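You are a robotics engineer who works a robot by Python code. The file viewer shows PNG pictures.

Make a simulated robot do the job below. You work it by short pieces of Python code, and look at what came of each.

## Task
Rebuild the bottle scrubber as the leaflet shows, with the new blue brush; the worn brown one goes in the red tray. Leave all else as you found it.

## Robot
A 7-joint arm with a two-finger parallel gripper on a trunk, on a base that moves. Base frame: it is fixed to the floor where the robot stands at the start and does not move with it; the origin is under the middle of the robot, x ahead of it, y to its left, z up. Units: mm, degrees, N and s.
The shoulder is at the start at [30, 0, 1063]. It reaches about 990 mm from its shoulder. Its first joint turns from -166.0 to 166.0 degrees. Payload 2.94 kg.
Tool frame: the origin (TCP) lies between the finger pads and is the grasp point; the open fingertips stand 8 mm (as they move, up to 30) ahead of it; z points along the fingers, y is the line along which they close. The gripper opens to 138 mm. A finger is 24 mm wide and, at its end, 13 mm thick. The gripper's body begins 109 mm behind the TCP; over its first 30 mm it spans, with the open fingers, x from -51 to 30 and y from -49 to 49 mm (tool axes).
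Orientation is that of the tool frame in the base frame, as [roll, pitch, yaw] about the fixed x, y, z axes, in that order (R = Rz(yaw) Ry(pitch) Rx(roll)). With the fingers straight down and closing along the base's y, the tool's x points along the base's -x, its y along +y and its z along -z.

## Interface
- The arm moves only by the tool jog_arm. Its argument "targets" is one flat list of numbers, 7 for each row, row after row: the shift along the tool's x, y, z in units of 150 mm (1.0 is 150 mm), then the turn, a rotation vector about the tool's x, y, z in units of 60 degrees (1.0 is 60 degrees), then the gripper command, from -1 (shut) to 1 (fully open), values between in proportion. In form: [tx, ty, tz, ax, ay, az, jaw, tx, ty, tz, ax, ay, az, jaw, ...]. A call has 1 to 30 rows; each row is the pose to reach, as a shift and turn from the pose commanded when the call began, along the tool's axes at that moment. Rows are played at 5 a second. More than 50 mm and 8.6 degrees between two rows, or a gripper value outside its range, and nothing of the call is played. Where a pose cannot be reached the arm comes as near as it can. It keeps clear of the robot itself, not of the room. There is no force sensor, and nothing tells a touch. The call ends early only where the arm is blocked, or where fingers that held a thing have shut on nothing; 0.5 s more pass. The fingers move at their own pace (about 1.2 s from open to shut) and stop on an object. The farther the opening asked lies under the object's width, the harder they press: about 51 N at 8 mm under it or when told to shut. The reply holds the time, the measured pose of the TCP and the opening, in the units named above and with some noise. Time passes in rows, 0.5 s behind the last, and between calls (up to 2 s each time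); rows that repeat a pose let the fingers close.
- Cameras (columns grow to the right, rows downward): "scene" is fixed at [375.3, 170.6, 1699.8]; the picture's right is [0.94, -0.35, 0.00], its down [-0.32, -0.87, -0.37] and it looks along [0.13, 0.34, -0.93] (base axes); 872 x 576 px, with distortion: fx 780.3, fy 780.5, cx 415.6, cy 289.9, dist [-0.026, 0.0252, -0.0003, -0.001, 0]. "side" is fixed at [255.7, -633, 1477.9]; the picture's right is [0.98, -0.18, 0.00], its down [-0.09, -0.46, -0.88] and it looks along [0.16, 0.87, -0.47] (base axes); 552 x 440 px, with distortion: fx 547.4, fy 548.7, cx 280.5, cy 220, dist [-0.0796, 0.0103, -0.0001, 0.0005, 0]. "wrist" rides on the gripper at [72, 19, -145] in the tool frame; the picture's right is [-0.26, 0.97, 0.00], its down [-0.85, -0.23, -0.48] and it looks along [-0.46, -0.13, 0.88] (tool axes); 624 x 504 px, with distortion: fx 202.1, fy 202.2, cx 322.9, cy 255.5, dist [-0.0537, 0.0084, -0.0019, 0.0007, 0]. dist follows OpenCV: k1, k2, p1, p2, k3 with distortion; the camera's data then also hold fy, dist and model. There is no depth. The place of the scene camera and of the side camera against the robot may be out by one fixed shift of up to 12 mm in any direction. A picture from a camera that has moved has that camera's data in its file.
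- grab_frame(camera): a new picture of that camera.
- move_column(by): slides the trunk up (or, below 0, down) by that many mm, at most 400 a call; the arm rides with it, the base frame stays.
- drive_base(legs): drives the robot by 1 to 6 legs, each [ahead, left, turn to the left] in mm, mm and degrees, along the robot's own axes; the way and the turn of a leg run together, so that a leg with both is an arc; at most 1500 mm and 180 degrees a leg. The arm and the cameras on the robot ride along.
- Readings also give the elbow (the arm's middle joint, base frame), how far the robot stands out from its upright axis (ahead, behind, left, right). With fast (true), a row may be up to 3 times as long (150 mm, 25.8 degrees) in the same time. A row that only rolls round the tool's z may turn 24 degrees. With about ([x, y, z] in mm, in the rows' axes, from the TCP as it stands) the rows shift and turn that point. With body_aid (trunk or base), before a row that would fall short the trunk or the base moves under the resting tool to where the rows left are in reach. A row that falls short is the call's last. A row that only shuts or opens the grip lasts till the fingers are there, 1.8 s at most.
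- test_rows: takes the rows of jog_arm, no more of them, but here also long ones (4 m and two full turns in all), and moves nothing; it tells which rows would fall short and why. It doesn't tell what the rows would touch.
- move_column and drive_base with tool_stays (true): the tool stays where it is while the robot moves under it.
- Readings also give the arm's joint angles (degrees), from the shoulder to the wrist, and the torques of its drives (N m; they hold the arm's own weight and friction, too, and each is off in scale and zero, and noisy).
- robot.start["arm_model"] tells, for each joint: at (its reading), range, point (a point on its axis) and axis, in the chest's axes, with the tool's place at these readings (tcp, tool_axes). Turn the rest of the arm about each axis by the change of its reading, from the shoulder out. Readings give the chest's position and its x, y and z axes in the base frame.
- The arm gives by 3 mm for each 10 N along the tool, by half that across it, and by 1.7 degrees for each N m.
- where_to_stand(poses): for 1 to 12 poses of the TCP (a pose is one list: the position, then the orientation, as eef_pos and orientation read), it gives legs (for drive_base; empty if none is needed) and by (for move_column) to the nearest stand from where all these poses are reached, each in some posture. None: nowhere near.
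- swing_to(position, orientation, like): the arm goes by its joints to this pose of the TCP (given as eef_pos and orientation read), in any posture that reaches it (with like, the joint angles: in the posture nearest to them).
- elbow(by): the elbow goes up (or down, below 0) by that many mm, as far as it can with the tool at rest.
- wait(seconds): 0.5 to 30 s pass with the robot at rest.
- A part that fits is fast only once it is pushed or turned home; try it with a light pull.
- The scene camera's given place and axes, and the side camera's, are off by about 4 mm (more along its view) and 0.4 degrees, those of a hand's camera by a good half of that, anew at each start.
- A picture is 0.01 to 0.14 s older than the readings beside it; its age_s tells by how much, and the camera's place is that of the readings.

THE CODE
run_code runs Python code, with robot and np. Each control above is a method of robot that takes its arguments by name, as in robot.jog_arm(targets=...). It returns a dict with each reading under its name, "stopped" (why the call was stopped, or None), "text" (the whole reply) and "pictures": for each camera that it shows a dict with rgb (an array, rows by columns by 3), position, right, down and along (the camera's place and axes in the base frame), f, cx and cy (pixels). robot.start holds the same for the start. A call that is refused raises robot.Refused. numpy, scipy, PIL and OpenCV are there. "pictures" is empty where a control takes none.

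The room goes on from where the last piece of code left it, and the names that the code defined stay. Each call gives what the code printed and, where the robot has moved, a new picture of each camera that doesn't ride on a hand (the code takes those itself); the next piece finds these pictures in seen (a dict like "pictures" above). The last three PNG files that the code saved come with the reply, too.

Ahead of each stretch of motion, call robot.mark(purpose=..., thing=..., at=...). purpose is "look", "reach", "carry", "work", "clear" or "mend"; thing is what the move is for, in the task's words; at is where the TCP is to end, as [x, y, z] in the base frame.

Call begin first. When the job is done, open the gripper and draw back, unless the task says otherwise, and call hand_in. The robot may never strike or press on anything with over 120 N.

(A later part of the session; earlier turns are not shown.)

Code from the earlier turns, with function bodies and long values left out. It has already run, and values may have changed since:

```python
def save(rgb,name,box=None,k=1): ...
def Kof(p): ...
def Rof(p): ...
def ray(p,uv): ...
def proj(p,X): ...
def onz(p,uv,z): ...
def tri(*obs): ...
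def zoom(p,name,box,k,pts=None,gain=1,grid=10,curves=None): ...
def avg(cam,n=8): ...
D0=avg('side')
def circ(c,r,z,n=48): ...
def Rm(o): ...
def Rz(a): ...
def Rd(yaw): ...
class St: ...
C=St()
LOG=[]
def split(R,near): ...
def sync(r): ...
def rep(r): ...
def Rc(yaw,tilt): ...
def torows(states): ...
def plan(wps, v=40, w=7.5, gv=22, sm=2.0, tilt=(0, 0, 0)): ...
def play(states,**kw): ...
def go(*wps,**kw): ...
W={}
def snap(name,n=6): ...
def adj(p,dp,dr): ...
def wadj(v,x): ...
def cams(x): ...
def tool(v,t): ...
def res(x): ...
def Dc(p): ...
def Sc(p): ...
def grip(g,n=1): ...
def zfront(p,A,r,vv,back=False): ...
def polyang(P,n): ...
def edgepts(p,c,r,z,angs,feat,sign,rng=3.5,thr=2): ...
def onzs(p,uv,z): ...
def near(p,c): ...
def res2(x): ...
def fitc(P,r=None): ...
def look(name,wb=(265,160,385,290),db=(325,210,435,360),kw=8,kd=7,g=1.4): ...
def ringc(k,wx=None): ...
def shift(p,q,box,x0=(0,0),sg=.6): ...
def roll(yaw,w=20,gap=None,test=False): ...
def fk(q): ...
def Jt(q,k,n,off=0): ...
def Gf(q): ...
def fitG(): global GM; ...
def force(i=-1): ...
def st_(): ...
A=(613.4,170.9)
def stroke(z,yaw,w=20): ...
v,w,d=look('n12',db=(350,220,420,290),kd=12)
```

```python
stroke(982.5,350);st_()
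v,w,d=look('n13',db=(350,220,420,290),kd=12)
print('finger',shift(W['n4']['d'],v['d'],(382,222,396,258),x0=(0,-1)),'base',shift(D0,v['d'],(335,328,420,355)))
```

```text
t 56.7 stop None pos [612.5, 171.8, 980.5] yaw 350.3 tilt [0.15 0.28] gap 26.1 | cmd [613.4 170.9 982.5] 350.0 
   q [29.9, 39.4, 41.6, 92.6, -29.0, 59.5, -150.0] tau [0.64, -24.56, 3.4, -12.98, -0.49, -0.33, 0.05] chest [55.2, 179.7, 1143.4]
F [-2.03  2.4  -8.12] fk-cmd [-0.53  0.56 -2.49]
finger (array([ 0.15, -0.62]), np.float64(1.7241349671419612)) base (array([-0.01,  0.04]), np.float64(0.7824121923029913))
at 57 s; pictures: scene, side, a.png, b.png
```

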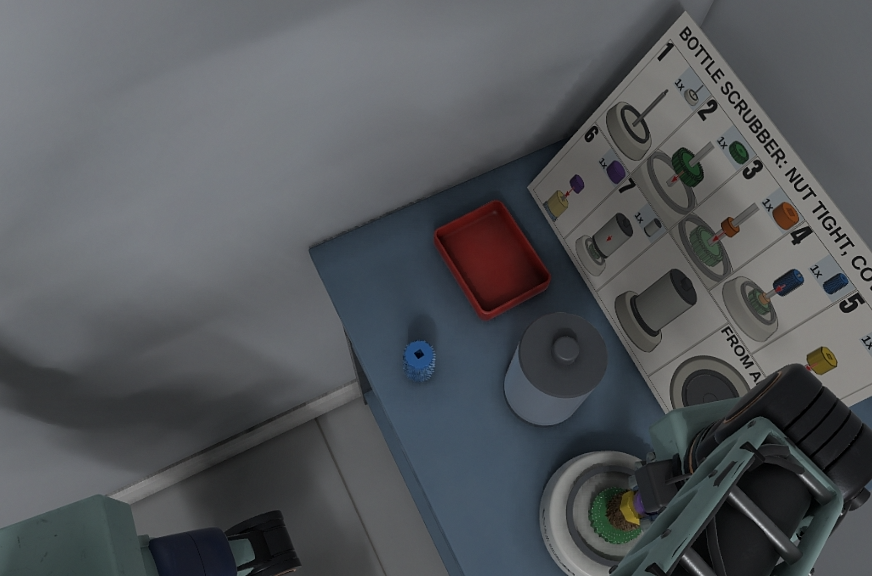

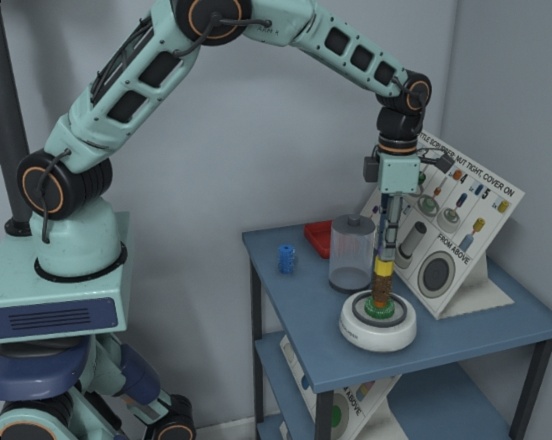

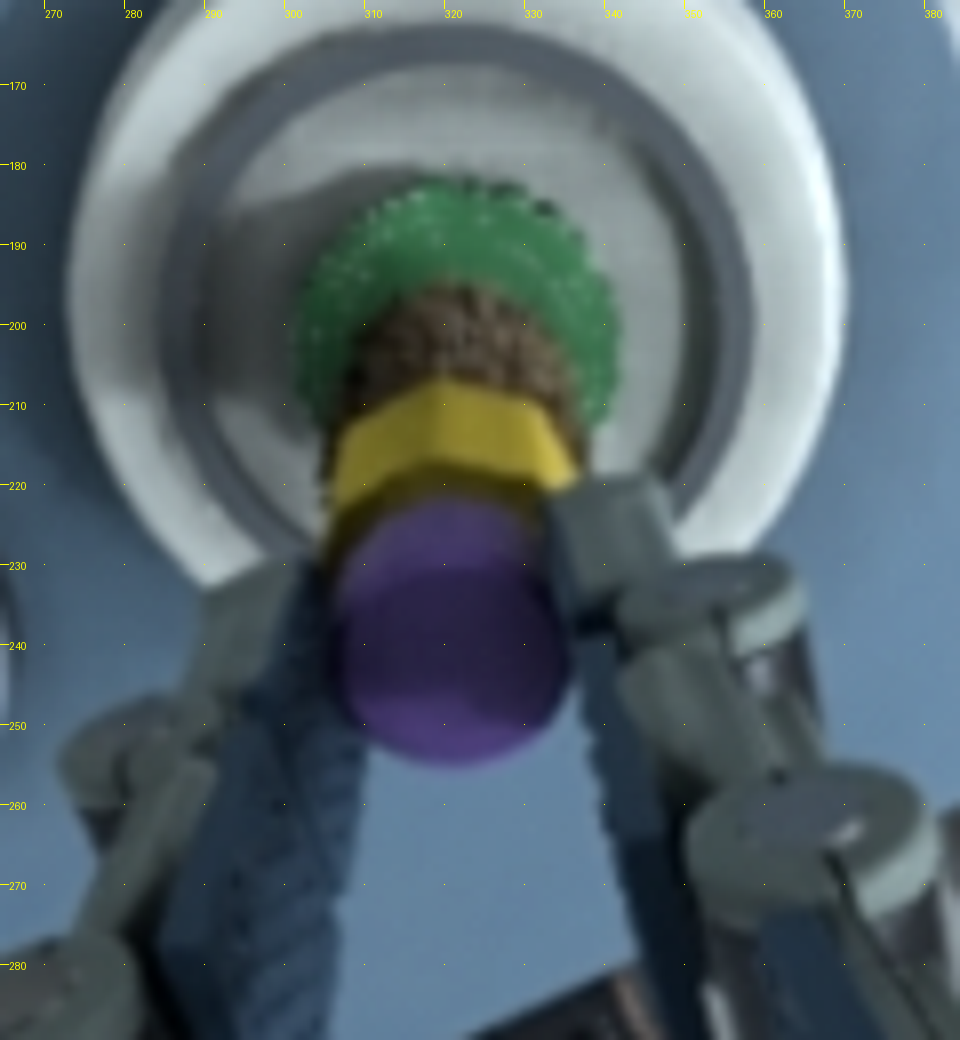

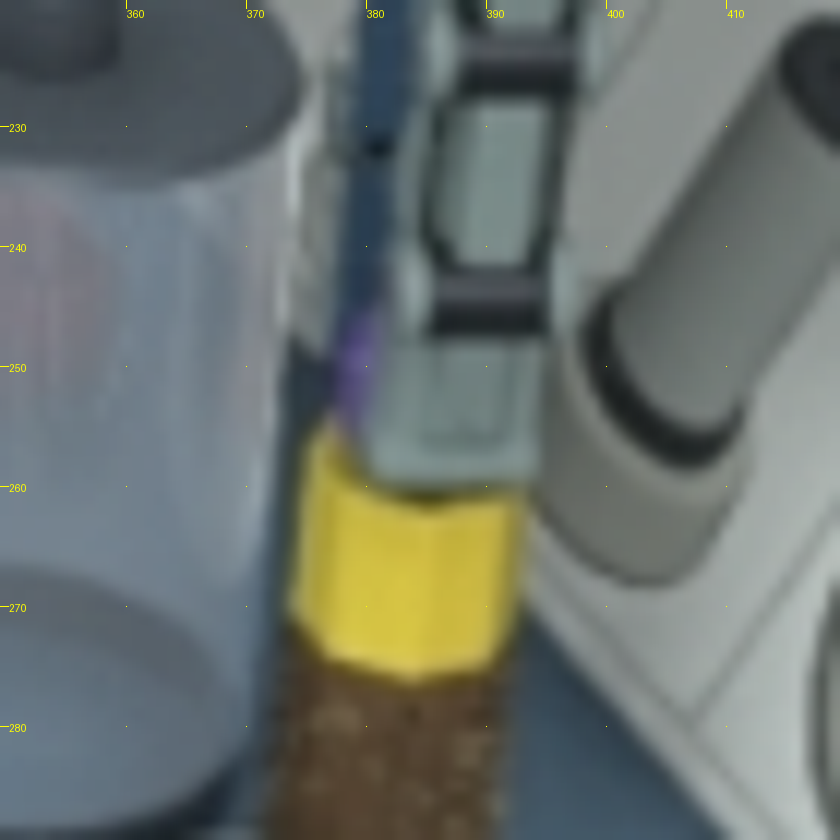

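```python
robot.mark(purpose='work',thing='nut',at=[*A,983.5])
go((*A,980.5,350,40),gv=14,sm=1)
roll(20,w=23)
v=snap('n14')
sh=shift(W['n10']['d'],v['d'],(377,243,388,256))
print('nut rise',sh,shift(W['n10']['w'],v['w'],(310,240,334,260)),shift(W['n10']['w'],v['w'],(305,200,335,216)))
grip(13);st_()
v=snap('n15')
if sh[0][1]<-.25:
    stroke(983.5,200);st_()
v,w,d=look('n16',db=(350,220,420,290),kd=12)
print('nut rise',shift(W['n1']['d'],v['d'],(376,243,386,256)),'finger',shift(W['n1']['d'],v['d'],(386,222,402,258),x0=(0,-1.5)))
```

```text
t 57.8 stop None pos [613.9, 170.5, 980.5] yaw 350.2 tilt [ 0.1  -0.02] gap 40.0 | cmd [613.4 170.9 980.5] 350.0 
   q [29.7, 39.3, 41.4, 92.7, -29.2, 59.3, -149.6] tau [-0.11, -19.63, 3.07, -8.59, -0.03, 0.05, 0.09] chest [54.9, 179.6, 1143.5]
t 61.5 stop None pos [614.2, 170.8, 980.6] yaw 20.0 tilt [0.21 0.29] gap 39.7 | cmd [613.4 170.9 980.5] 20.0 
   q [-22.5, 37.0, -33.2, 92.3, 23.2, 57.9, 142.0] tau [0.48, -20.97, -2.03, -8.28, -0.13, -0.03, 0.05] chest [54.8, 179.5, 1143.5]
nut rise (array([ 0.05, -0.33]), np.float64(3.2058439862642256)) (array([ 0.56, -0.03]), np.float64(1.1139330192407428)) (array([ 0.53, -0.07]), np.float64(3.8240777499997867))
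t 62.2 stop None pos [614.0, 170.8, 980.6] yaw 20.0 tilt [0.21 0.29] gap 25.8 | cmd [613.4 170.9 980.5] 20.0 
   q [-22.5, 37.0, -33.2, 92.4, 23.2, 58.0, 142.0] tau [0.34, -20.21, -2.03, -9.18, -0.12, -0.06, 0.03] chest [54.8, 179.7, 1143.4]
F [-0.26 -0.34  0.92] fk-cmd [-0.55  0.87 -0.89]
t 65.0 stop None pos [613.2, 170.6, 981.3] yaw 200.3 tilt [-0.32 -0.01] gap 25.8 | cmd [613.4 170.9 983.5] 200.0 
   q [5.4, 32.7, 6.5, 92.8, -4.6, 54.8, -17.6] tau [0.39, -26.72, 1.1, -13.22, 0.0, -0.51, 0.01] chest [55.3, 179.6, 1143.4]
F [ -1.75  -0.03 -11.1 ] fk-cmd [-0.84  1.14 -2.52]
nut rise (array([ 0.32, -1.41]), np.float64(3.3187345529429457)) finger (array([ 0.08, -1.74]), np.float64(5.327986318579961))
at 65 s; pictures: scene, side, a.png, b.png
```

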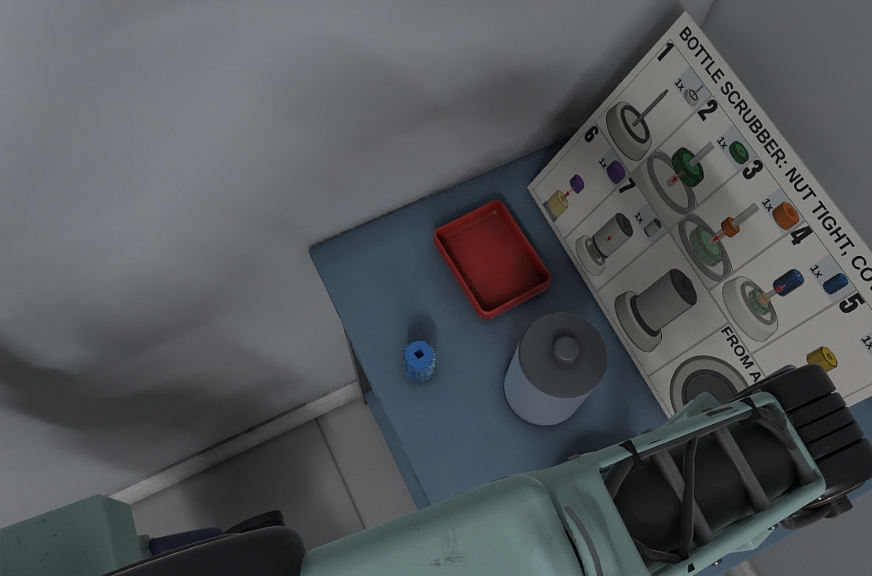

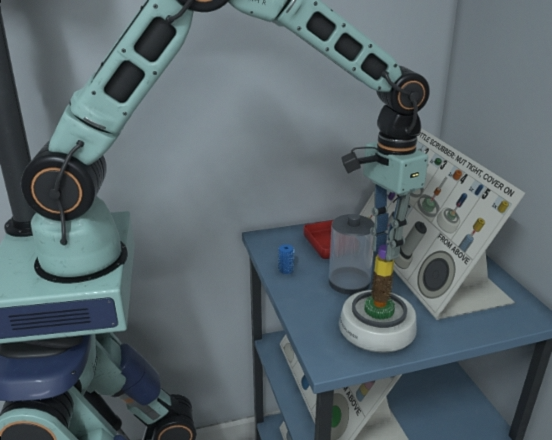

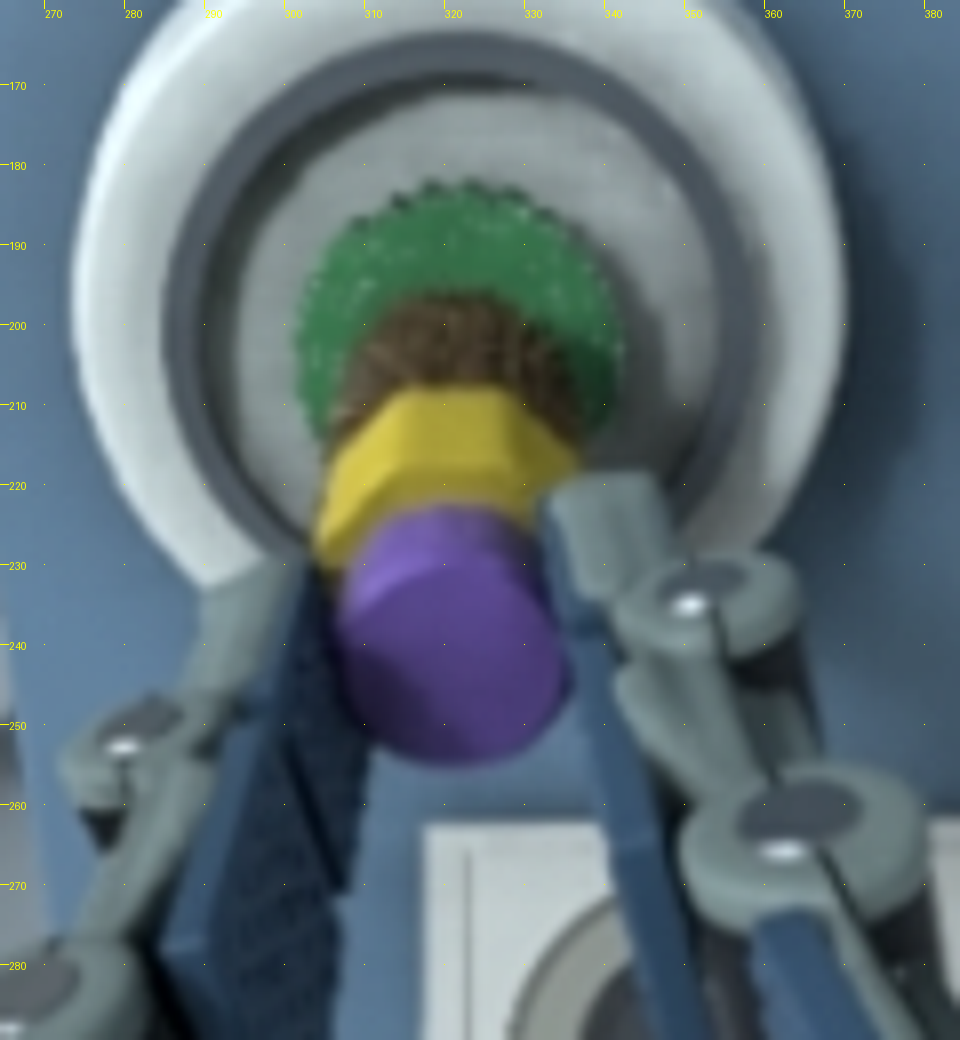

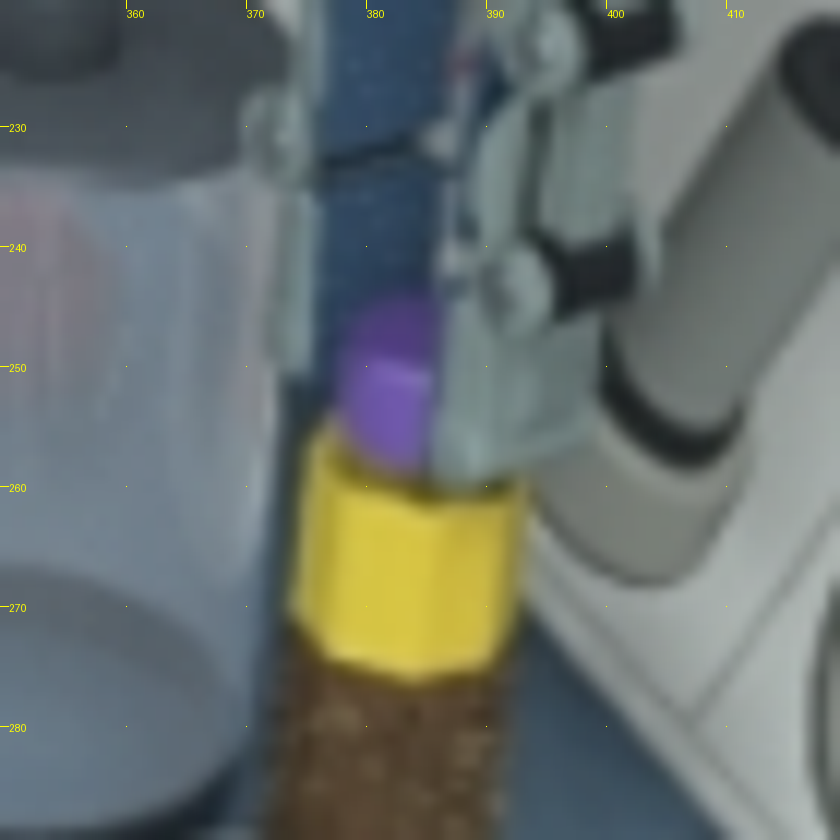

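```python
TURN=1170
def fkz(): return fk(LOG[-1][5])[0][7][2]*1000+1142.6
stroke(983.5,350);st_();TURN+=150
zg=980.5;prev='n14'
for i in range(2):
    if force()[2]>-4: break
    zg+=.9
    robot.mark(purpose='work',thing='nut',at=[*A,zg+3])
    go((*A,zg,350,40),gv=14,sm=1);roll(20,w=23)
    v=snap('o%d'%TURN);sh=shift(W[prev]['d'],v['d'],(377,242,388,255));prev='o%d'%TURN;print('rise',sh,shift(W['n6']['d'],v['d'],(377,243,388,256),x0=(0,-1.5)))
    grip(13);snap('g%d'%TURN)
    stroke(zg+3,350);st_();TURN+=330
print(TURN)
v,w,d=look('e%d'%TURN,db=(350,220,420,290),kd=12)
print('finger',shift(W['n4']['d'],v['d'],(382,222,396,258),x0=(0,-2)),'base',shift(D0,v['d'],(335,328,420,355)))
```

```text
t 67.3 stop None pos [613.5, 170.5, 981.7] yaw 350.5 tilt [-0.08  0.12] gap 25.8 | cmd [613.4 170.9 983.5] 350.0 
   q [29.9, 39.1, 41.7, 92.8, -29.2, 59.4, -149.9] tau [-0.1, -24.61, 3.78, -12.98, -0.37, -0.32, 0.06] chest [55.2, 179.6, 1143.0]
F [-1.8   1.78 -8.65] fk-cmd [-0.45  0.74 -1.77]
t 68.3 stop None pos [612.4, 171.4, 982.1] yaw 350.2 tilt [0.13 0.18] gap 40.2 | cmd [613.4 170.9 981.4] 350.0 
   q [29.9, 39.3, 41.7, 92.4, -29.0, 59.8, -150.0] tau [-0.54, -20.39, 2.55, -8.41, -0.08, -0.06, 0.09] chest [54.8, 179.7, 1143.0]
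t 72.0 stop None pos [612.1, 171.3, 982.1] yaw 20.2 tilt [-0.01  0.32] gap 40.2 | cmd [613.4 170.9 981.4] 20.0 
   q [-22.6, 36.7, -33.2, 92.4, 22.7, 58.0, 142.2] tau [-0.03, -20.24, -2.33, -8.65, -0.03, -0.03, 0.1] chest [54.8, 179.6, 1143.0]
rise (array([ 0.01, -0.31]), np.float64(2.724679400853314)) (array([ 0.13, -1.2 ]), np.float64(3.463826505396633))
t 72.7 stop None pos [612.2, 171.2, 982.2] yaw 20.1 tilt [-0.01  0.32] gap 25.6 | cmd [613.4 170.9 981.4] 20.0 
   q [-22.6, 36.8, -33.2, 92.4, 22.7, 58.0, 142.3] tau [-0.43, -19.97, -2.1, -8.51, -0.07, -0.06, 0.09] chest [54.8, 179.6, 1143.0]
t 76.9 stop None pos [614.4, 170.4, 984.3] yaw 350.4 tilt [-0.08  0.12] gap 25.6 | cmd [613.4 170.9 984.4] 350.0 
   q [28.5, 38.3, 39.8, 92.3, -27.6, 59.6, -150.9] tau [0.23, -19.57, 2.79, -8.48, -0.1, 0.03, 0.06] chest [54.8, 179.6, 1143.0]
F [-0.17  1.01  1.93] fk-cmd [0.42 1.03 1.06]
1650
finger (array([ 0.58, -3.33]), np.float64(2.3952361602408643)) base (array([-0.01,  0.04]), np.float64(0.7382375028017468))
at 77 s; pictures: scene, side, a.png, b.png
```

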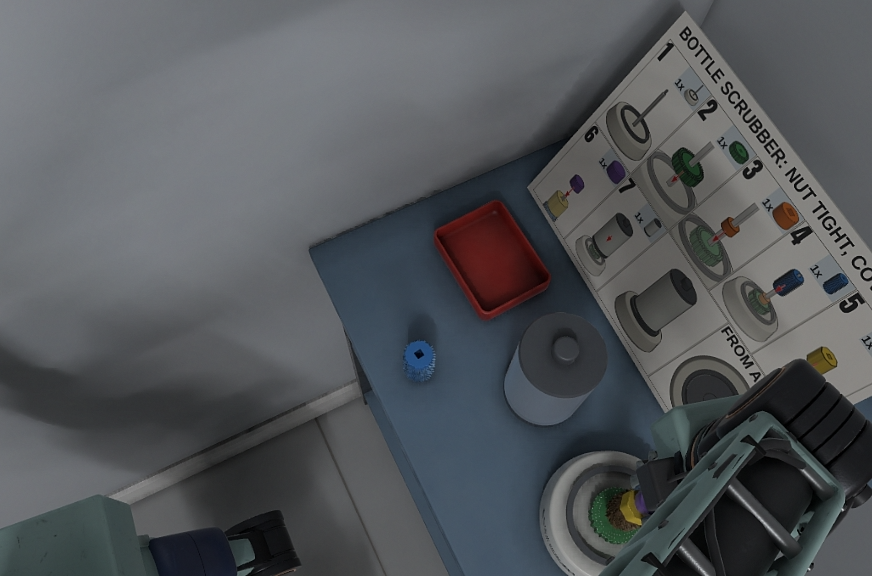

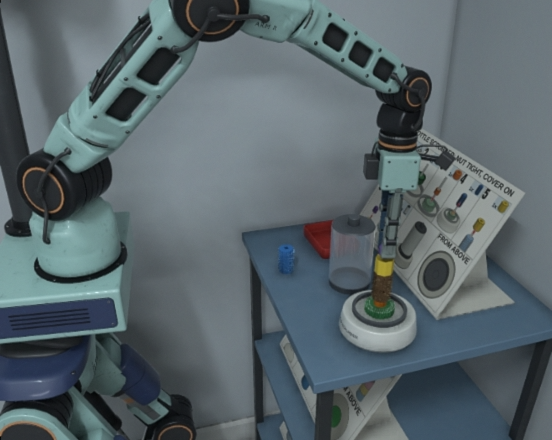

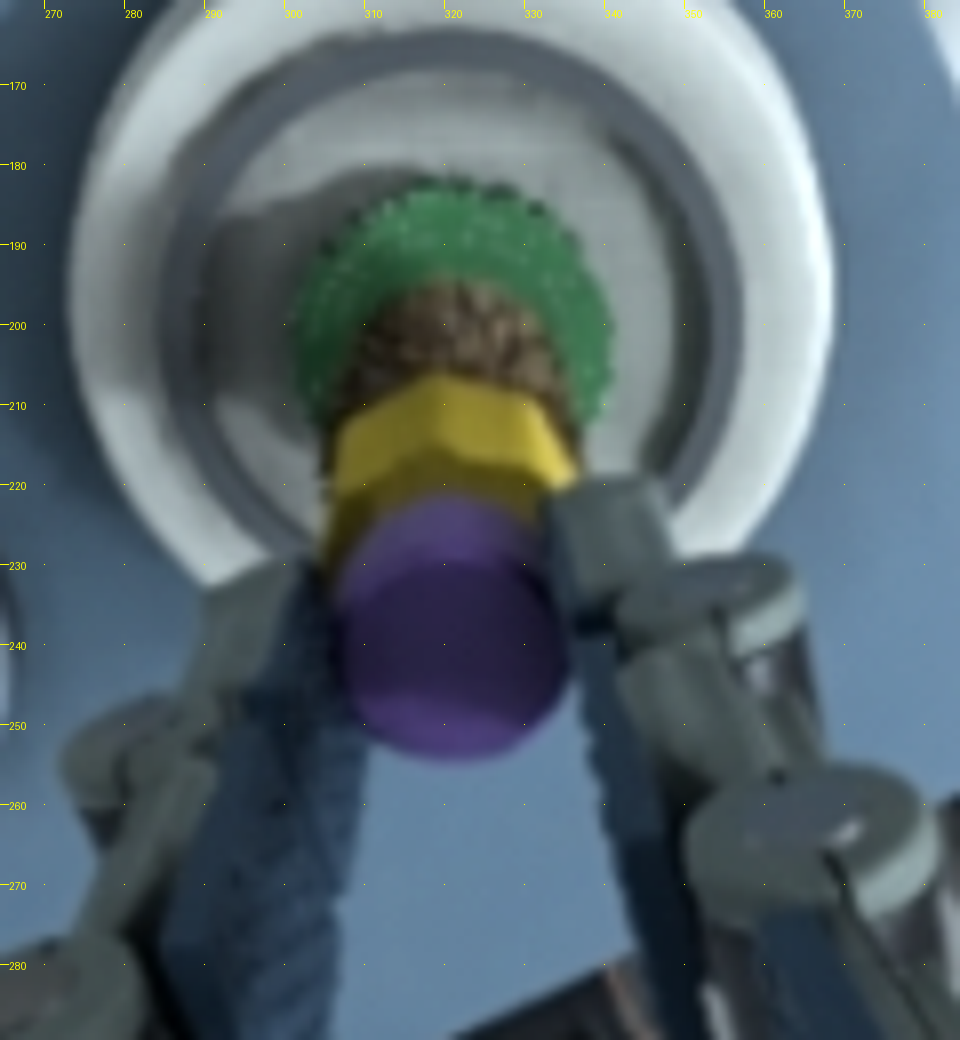

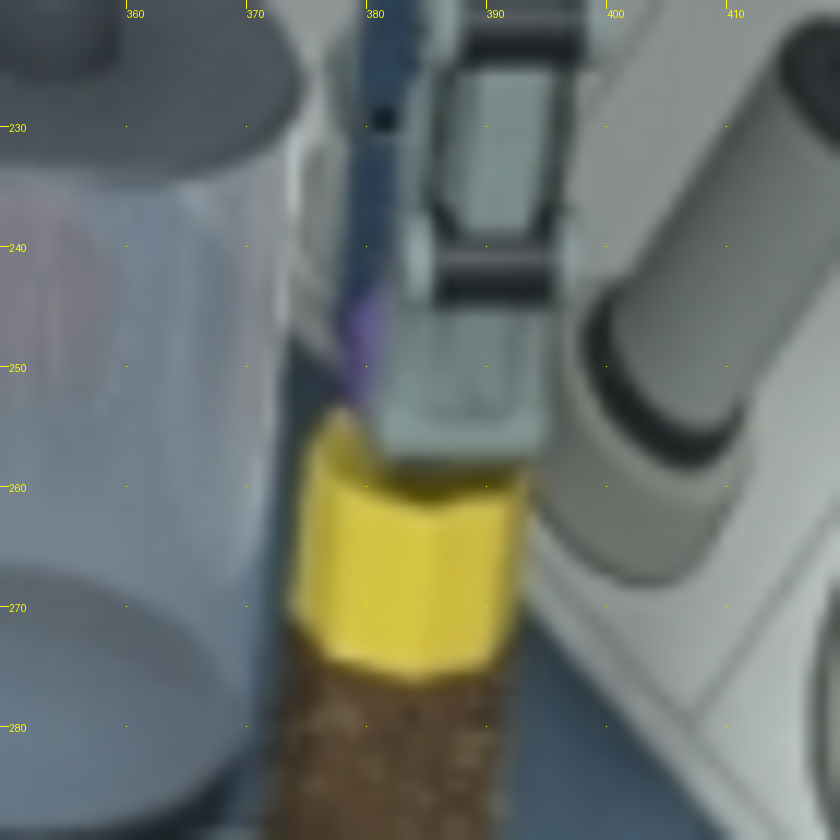

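```python
NUT=(485,225)
robot.mark(purpose='carry',thing='nut',at=[*NUT,813.5])
go((*A,1008,350,13,10),(510,215,1008,310,13,30),(*NUT,950,292,13,30),(*NUT,826,275,13,32),(*NUT,813.5,275,13,5));st_()
v,w,d=look('p0',db=(290,235,420,335),kd=8)
zoom(v['s'],'c.png',(580,470,675,555),11,gain=1.7)
```

```text
t 81.1 stop None pos [483.6, 225.1, 815.4] yaw 275.2 tilt [-0.03  0.3 ] gap 25.6 | cmd [485.  225.  813.5] 275.0 
   q [6.3, 39.5, 14.8, 121.4, -25.5, 22.3, -66.0] tau [-0.18, -17.75, 1.09, -4.99, -0.08, -0.02, 0.1] chest [54.7, 179.6, 1143.0]
F [-0.59  0.81  0.05] fk-cmd [-0.51 -0.13  0.98]
at 81 s; pictures: scene, side, a.png, b.png, c.png
```

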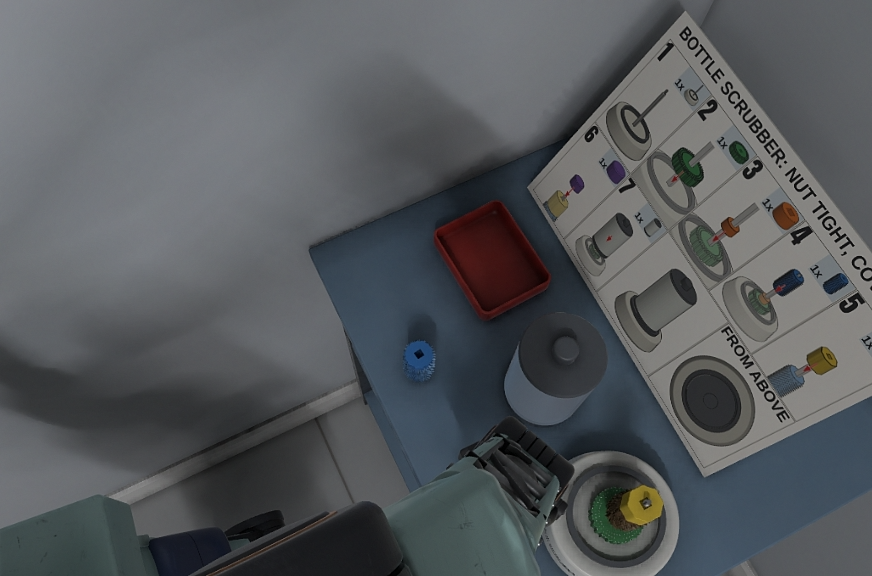

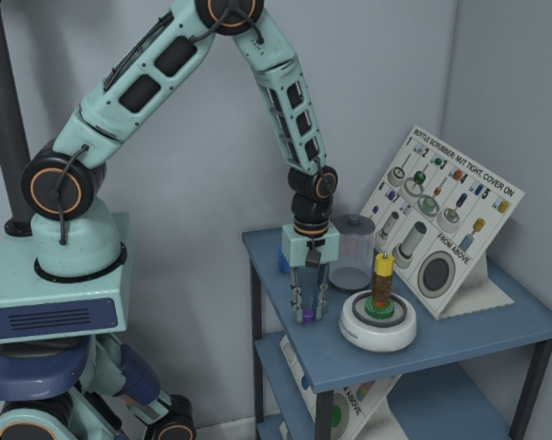

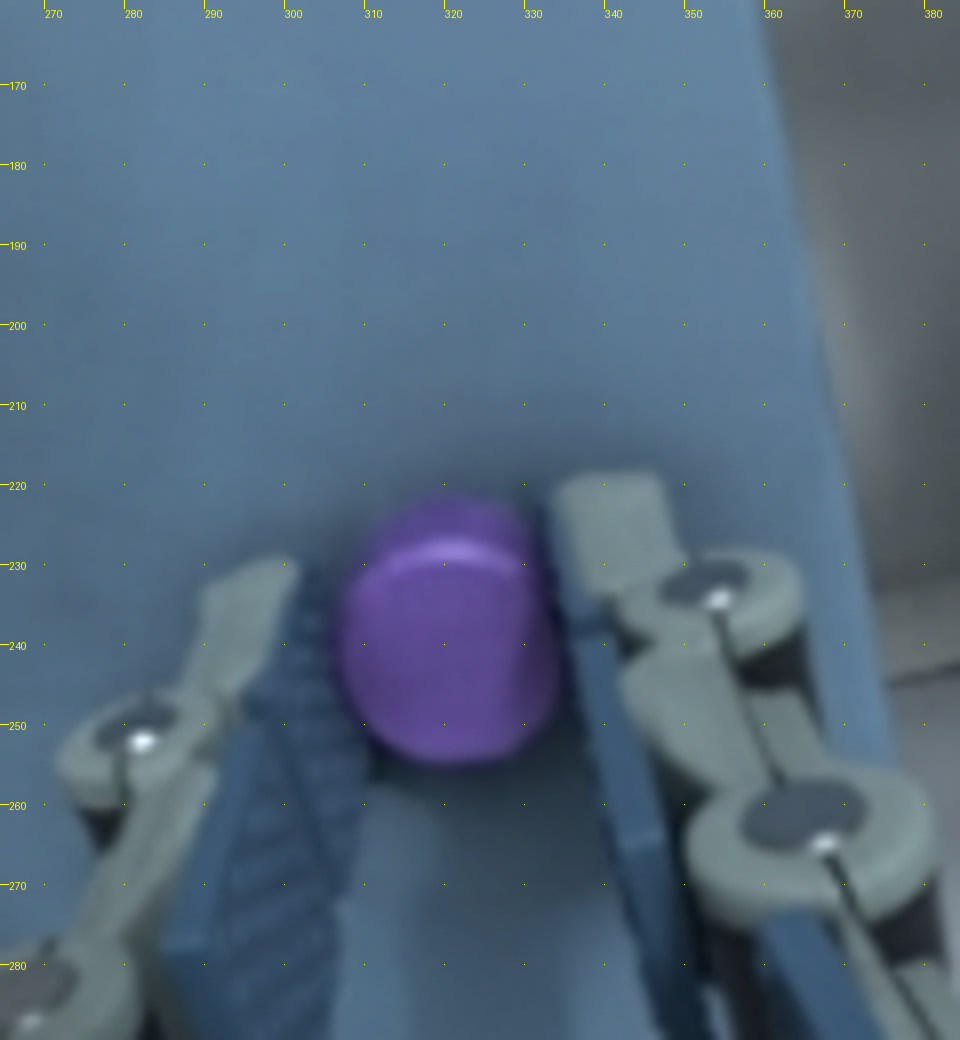

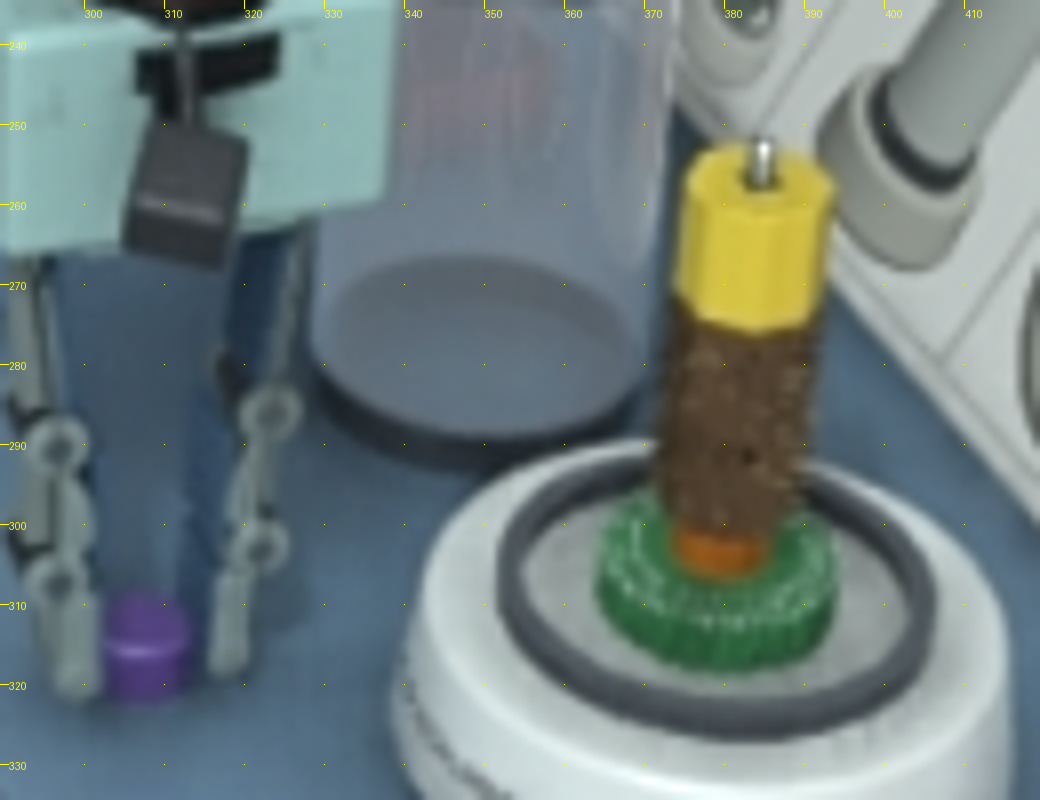

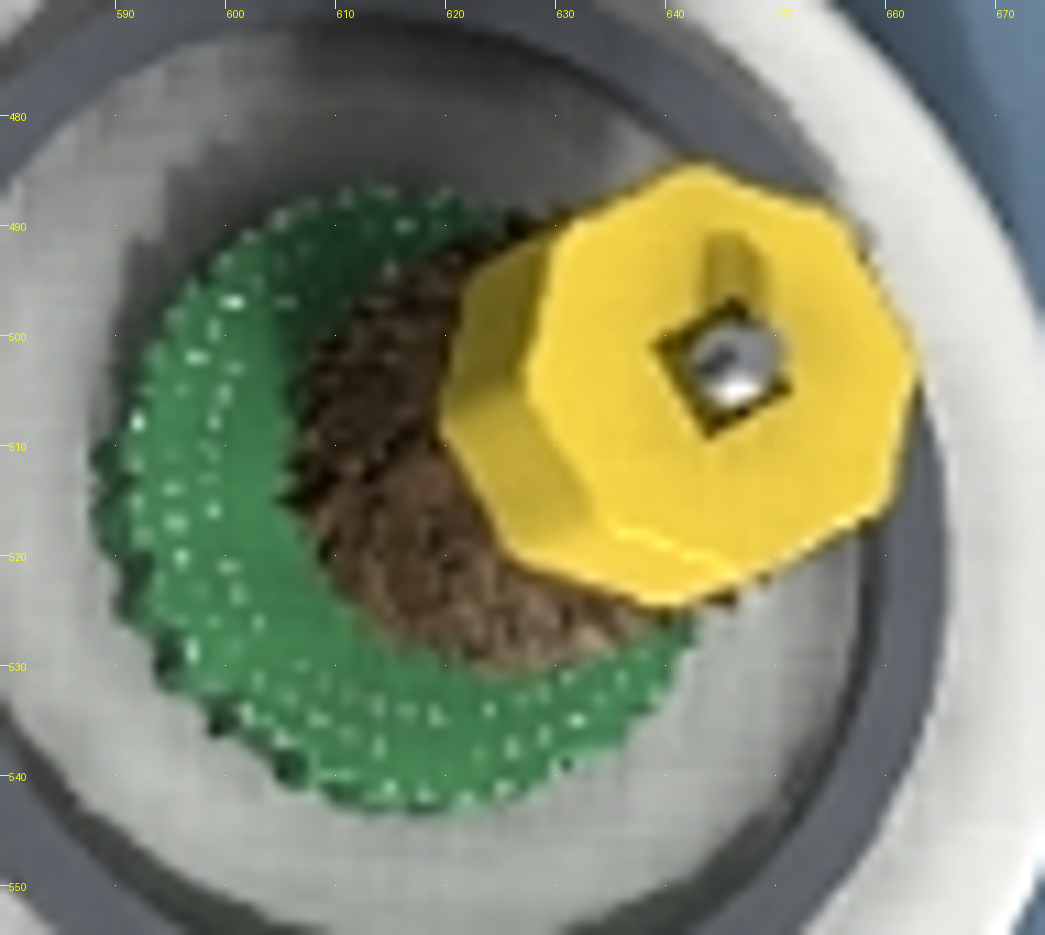

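```python
s_=Sc(W['p0']['s'])
b=[(646.3,496.3),(651.7,505),(644,509.6),(638.6,501)];print('bore',polyang([onz(s_,q,946) for q in b+b[:1]],4))
b=[(630,490.5),(642.5,484),(655.5,488.7),(663,502),(660.5,515.7),(648.3,522.3),(634.5,517.5),(627.3,504)];print('oct',polyang([onz(s_,q,946) for q in b+b[:1]],8))
print('stud top',zfront(Dc(D0),A,3,251.5,True))
go((*NUT,812,275,13),sm=1);st_()
snap('p1')
robot.mark(purpose='clear',thing='nut',at=[*NUT,900])
grip(44)
snap('p2')
robot.mark(purpose='reach',thing='yellow piece',at=[*A,950])
YAW=185.3
go((*NUT,845,275,46,18),(*NUT,950,245,52),(520,210,1010,225,52),(*A,1010,195,52),(*A,985,YAW,52,20),(*A,950,YAW,52,15),w=8.2);st_()
v,w,d=look('y0',db=(350,220,420,290),kd=12)
```

```text
bore (np.float64(8.02803365151192), array([9.05, 8.75, 8.95, 8.84]))
oct (np.float64(5.497228755019505), array([13.85, 12.69, 13.54, 13.01, 13.45, 13.22, 13.48, 12.95]))
stud top 957.0237840334476
t 81.8 stop None pos [485.9, 225.3, 812.7] yaw 275.2 tilt [-0.03  0.3 ] gap 25.6 | cmd [485. 225. 812.] 275.0 
   q [6.1, 39.8, 14.7, 121.3, -25.6, 22.1, -65.9] tau [-0.44, -18.07, 1.14, -4.29, -0.11, -0.04, 0.16] chest [54.8, 179.6, 1143.0]
F [-0.46  0.64  0.43] fk-cmd [-0.42  0.91  0.58]
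t 82.6 stop None pos [485.9, 225.3, 812.7] yaw 275.2 tilt [-0.03  0.3 ] gap 44.0 | cmd [485. 225. 812.] 275.0 
   q [6.1, 39.8, 14.7, 121.3, -25.6, 22.1, -65.9] tau [0.04, -18.13, 1.14, -4.65, -0.07, 0.0, 0.08] chest [54.8, 179.6, 1143.0]
t 86.5 stop None pos [613.7, 170.5, 950.7] yaw 185.5 tilt [-0.03  0.3 ] gap 50.5 | cmd [613.4 170.9 950. ] 185.3 
   q [3.5, 35.5, 3.8, 93.7, -3.1, 51.1, -4.1] tau [-0.32, -21.91, 0.19, -8.28, -0.09, -0.09, 0.07] chest [54.9, 179.6, 1143.0]
F [-0.24  0.28 -0.23] fk-cmd [ 0.29  0.63 -0.42]
at 87 s; pictures: scene, side, a.png, b.png
```

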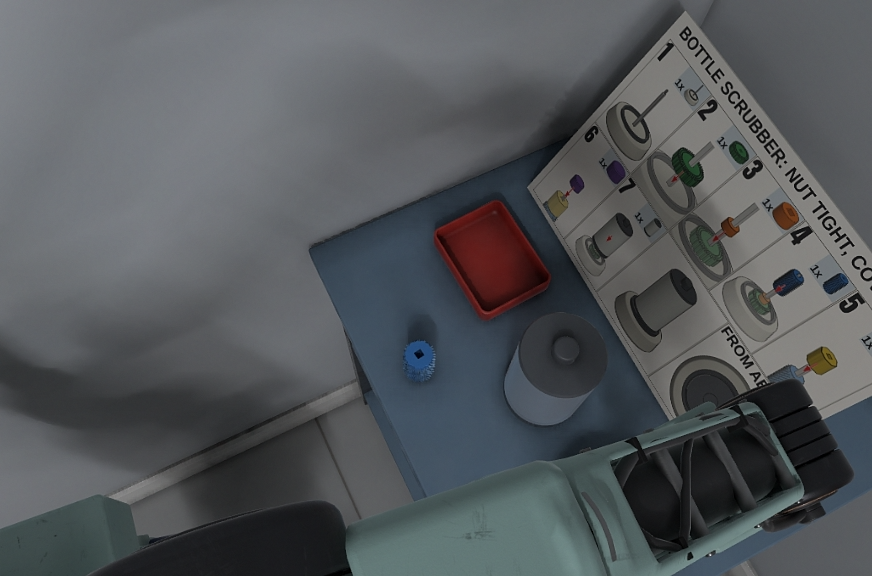

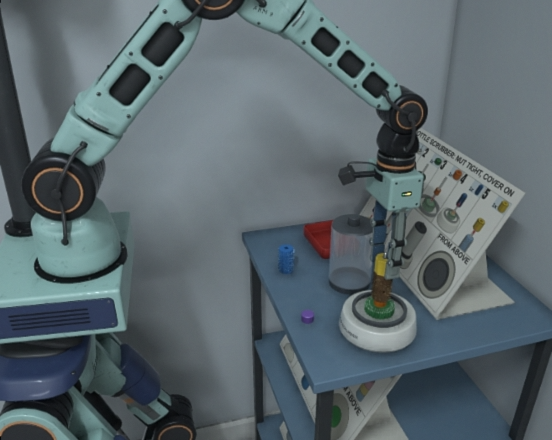

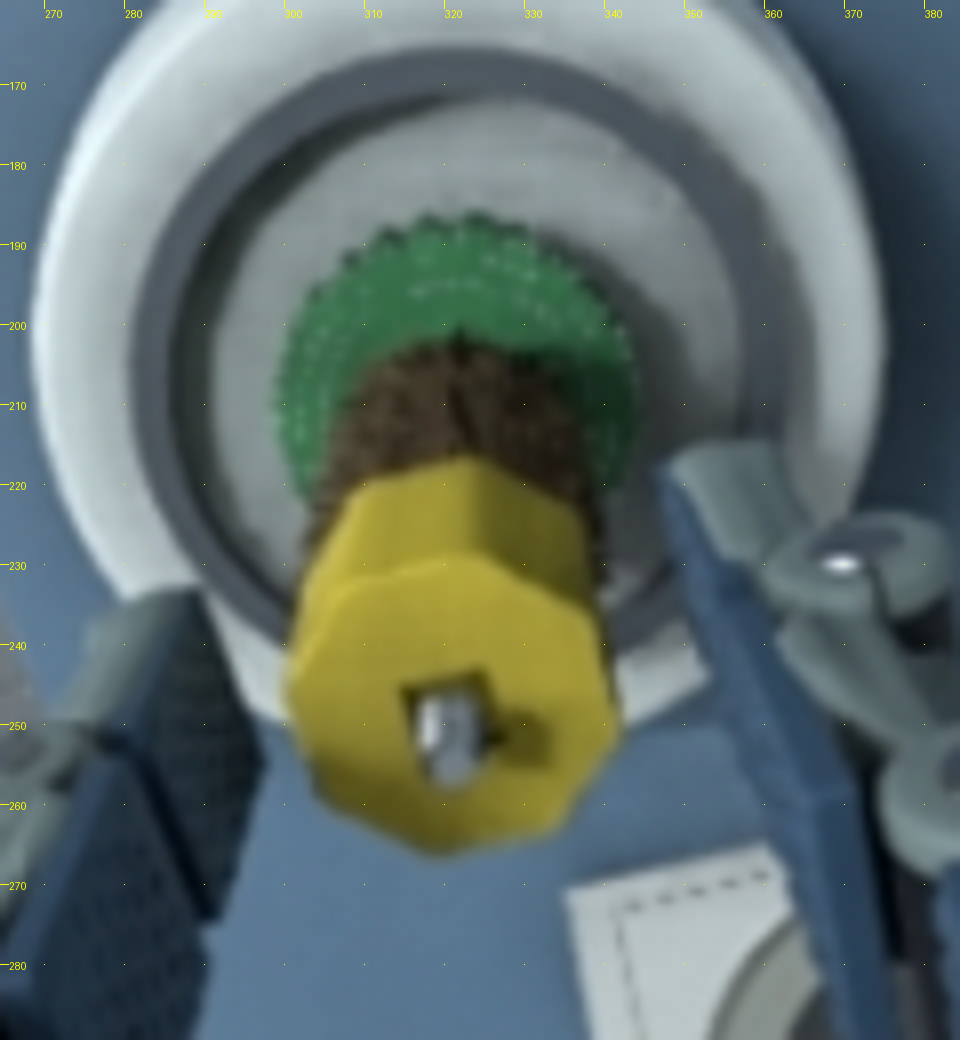

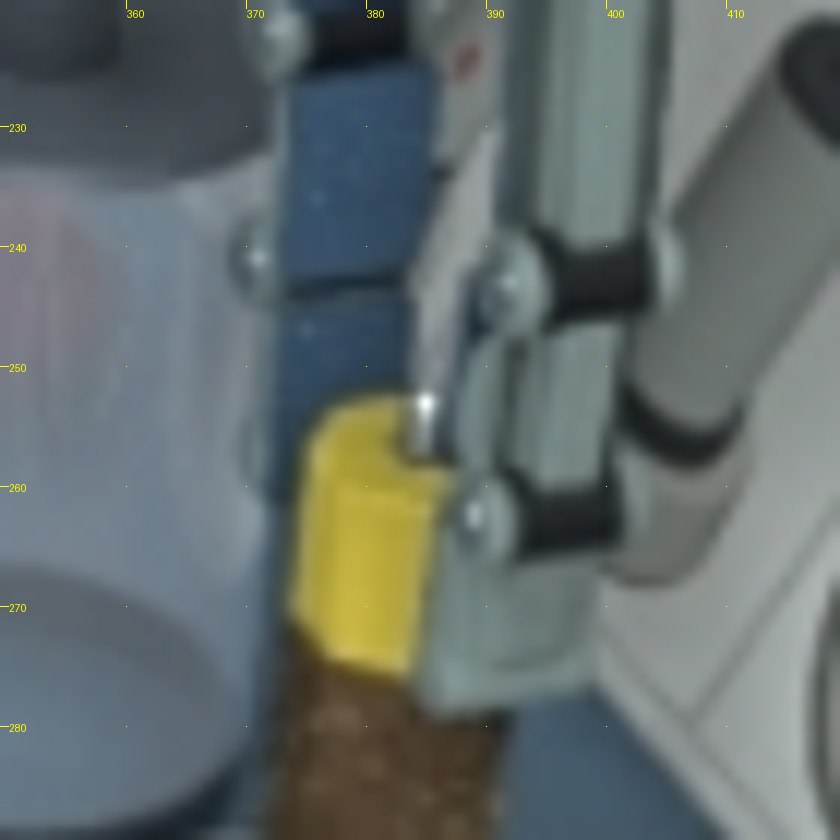

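```python
print('nut drop',shift(W['p1']['d'],W['p2']['d'],(303,307,312,324)),shift(W['p1']['w'],W['p2']['w'],(312,220,330,258)), shift(W['p0']['d'],W['p1']['d'],(303,307,312,324)))
grip(20);st_()
v=snap('y1');zoom(v['w'],'c.png',(265,160,385,290),8,gain=1.4)
robot.mark(purpose='carry',thing='yellow piece',at=[*A,1005])
go((*A,1005,YAW,20),v=10);st_()
v,w,d=look('y2',db=(350,210,420,290),kd=12)
print('in hand',shift(W['y1']['w'],v['w'],(308,226,334,268)))
```

```text
nut drop (array([-0.57, -0.12]), np.float64(5.63696636691365)) (array([0.35, 0.22]), np.float64(6.16977330069984)) (array([0.25, 0.45]), np.float64(2.558611442465209))
t 87.5 stop None pos [613.7, 170.5, 950.9] yaw 185.6 tilt [-0.13  0.29] gap 33.2 | cmd [613.4 170.9 950. ] 185.3 
   q [3.5, 35.5, 3.8, 93.8, -3.1, 51.1, -4.1] tau [-0.25, -21.13, 0.25, -8.68, -0.07, 0.01, 0.09] chest [54.7, 179.6, 1143.0]
F [ 0.01  0.22 -0.18] fk-cmd [-0.53  0.66 -0.93]
t 89.6 stop None pos [612.7, 171.0, 1005.4] yaw 185.5 tilt [-0.03  0.3 ] gap 33.2 | cmd [ 613.4  170.9 1005. ] 185.3 
   q [3.7, 30.9, 4.0, 91.2, -2.6, 58.3, -4.4] tau [-0.07, -21.03, 0.69, -9.24, -0.05, 0.13, 0.08] chest [54.8, 179.6, 1143.0]
F [ 0.43  0.02 -0.95] fk-cmd [-1.15  0.35  0.38]
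in hand (array([-0.24,  0.06]), np.float64(18.705480567351472))
at 90 s; pictures: scene, side, c.png, a.png, b.png
```

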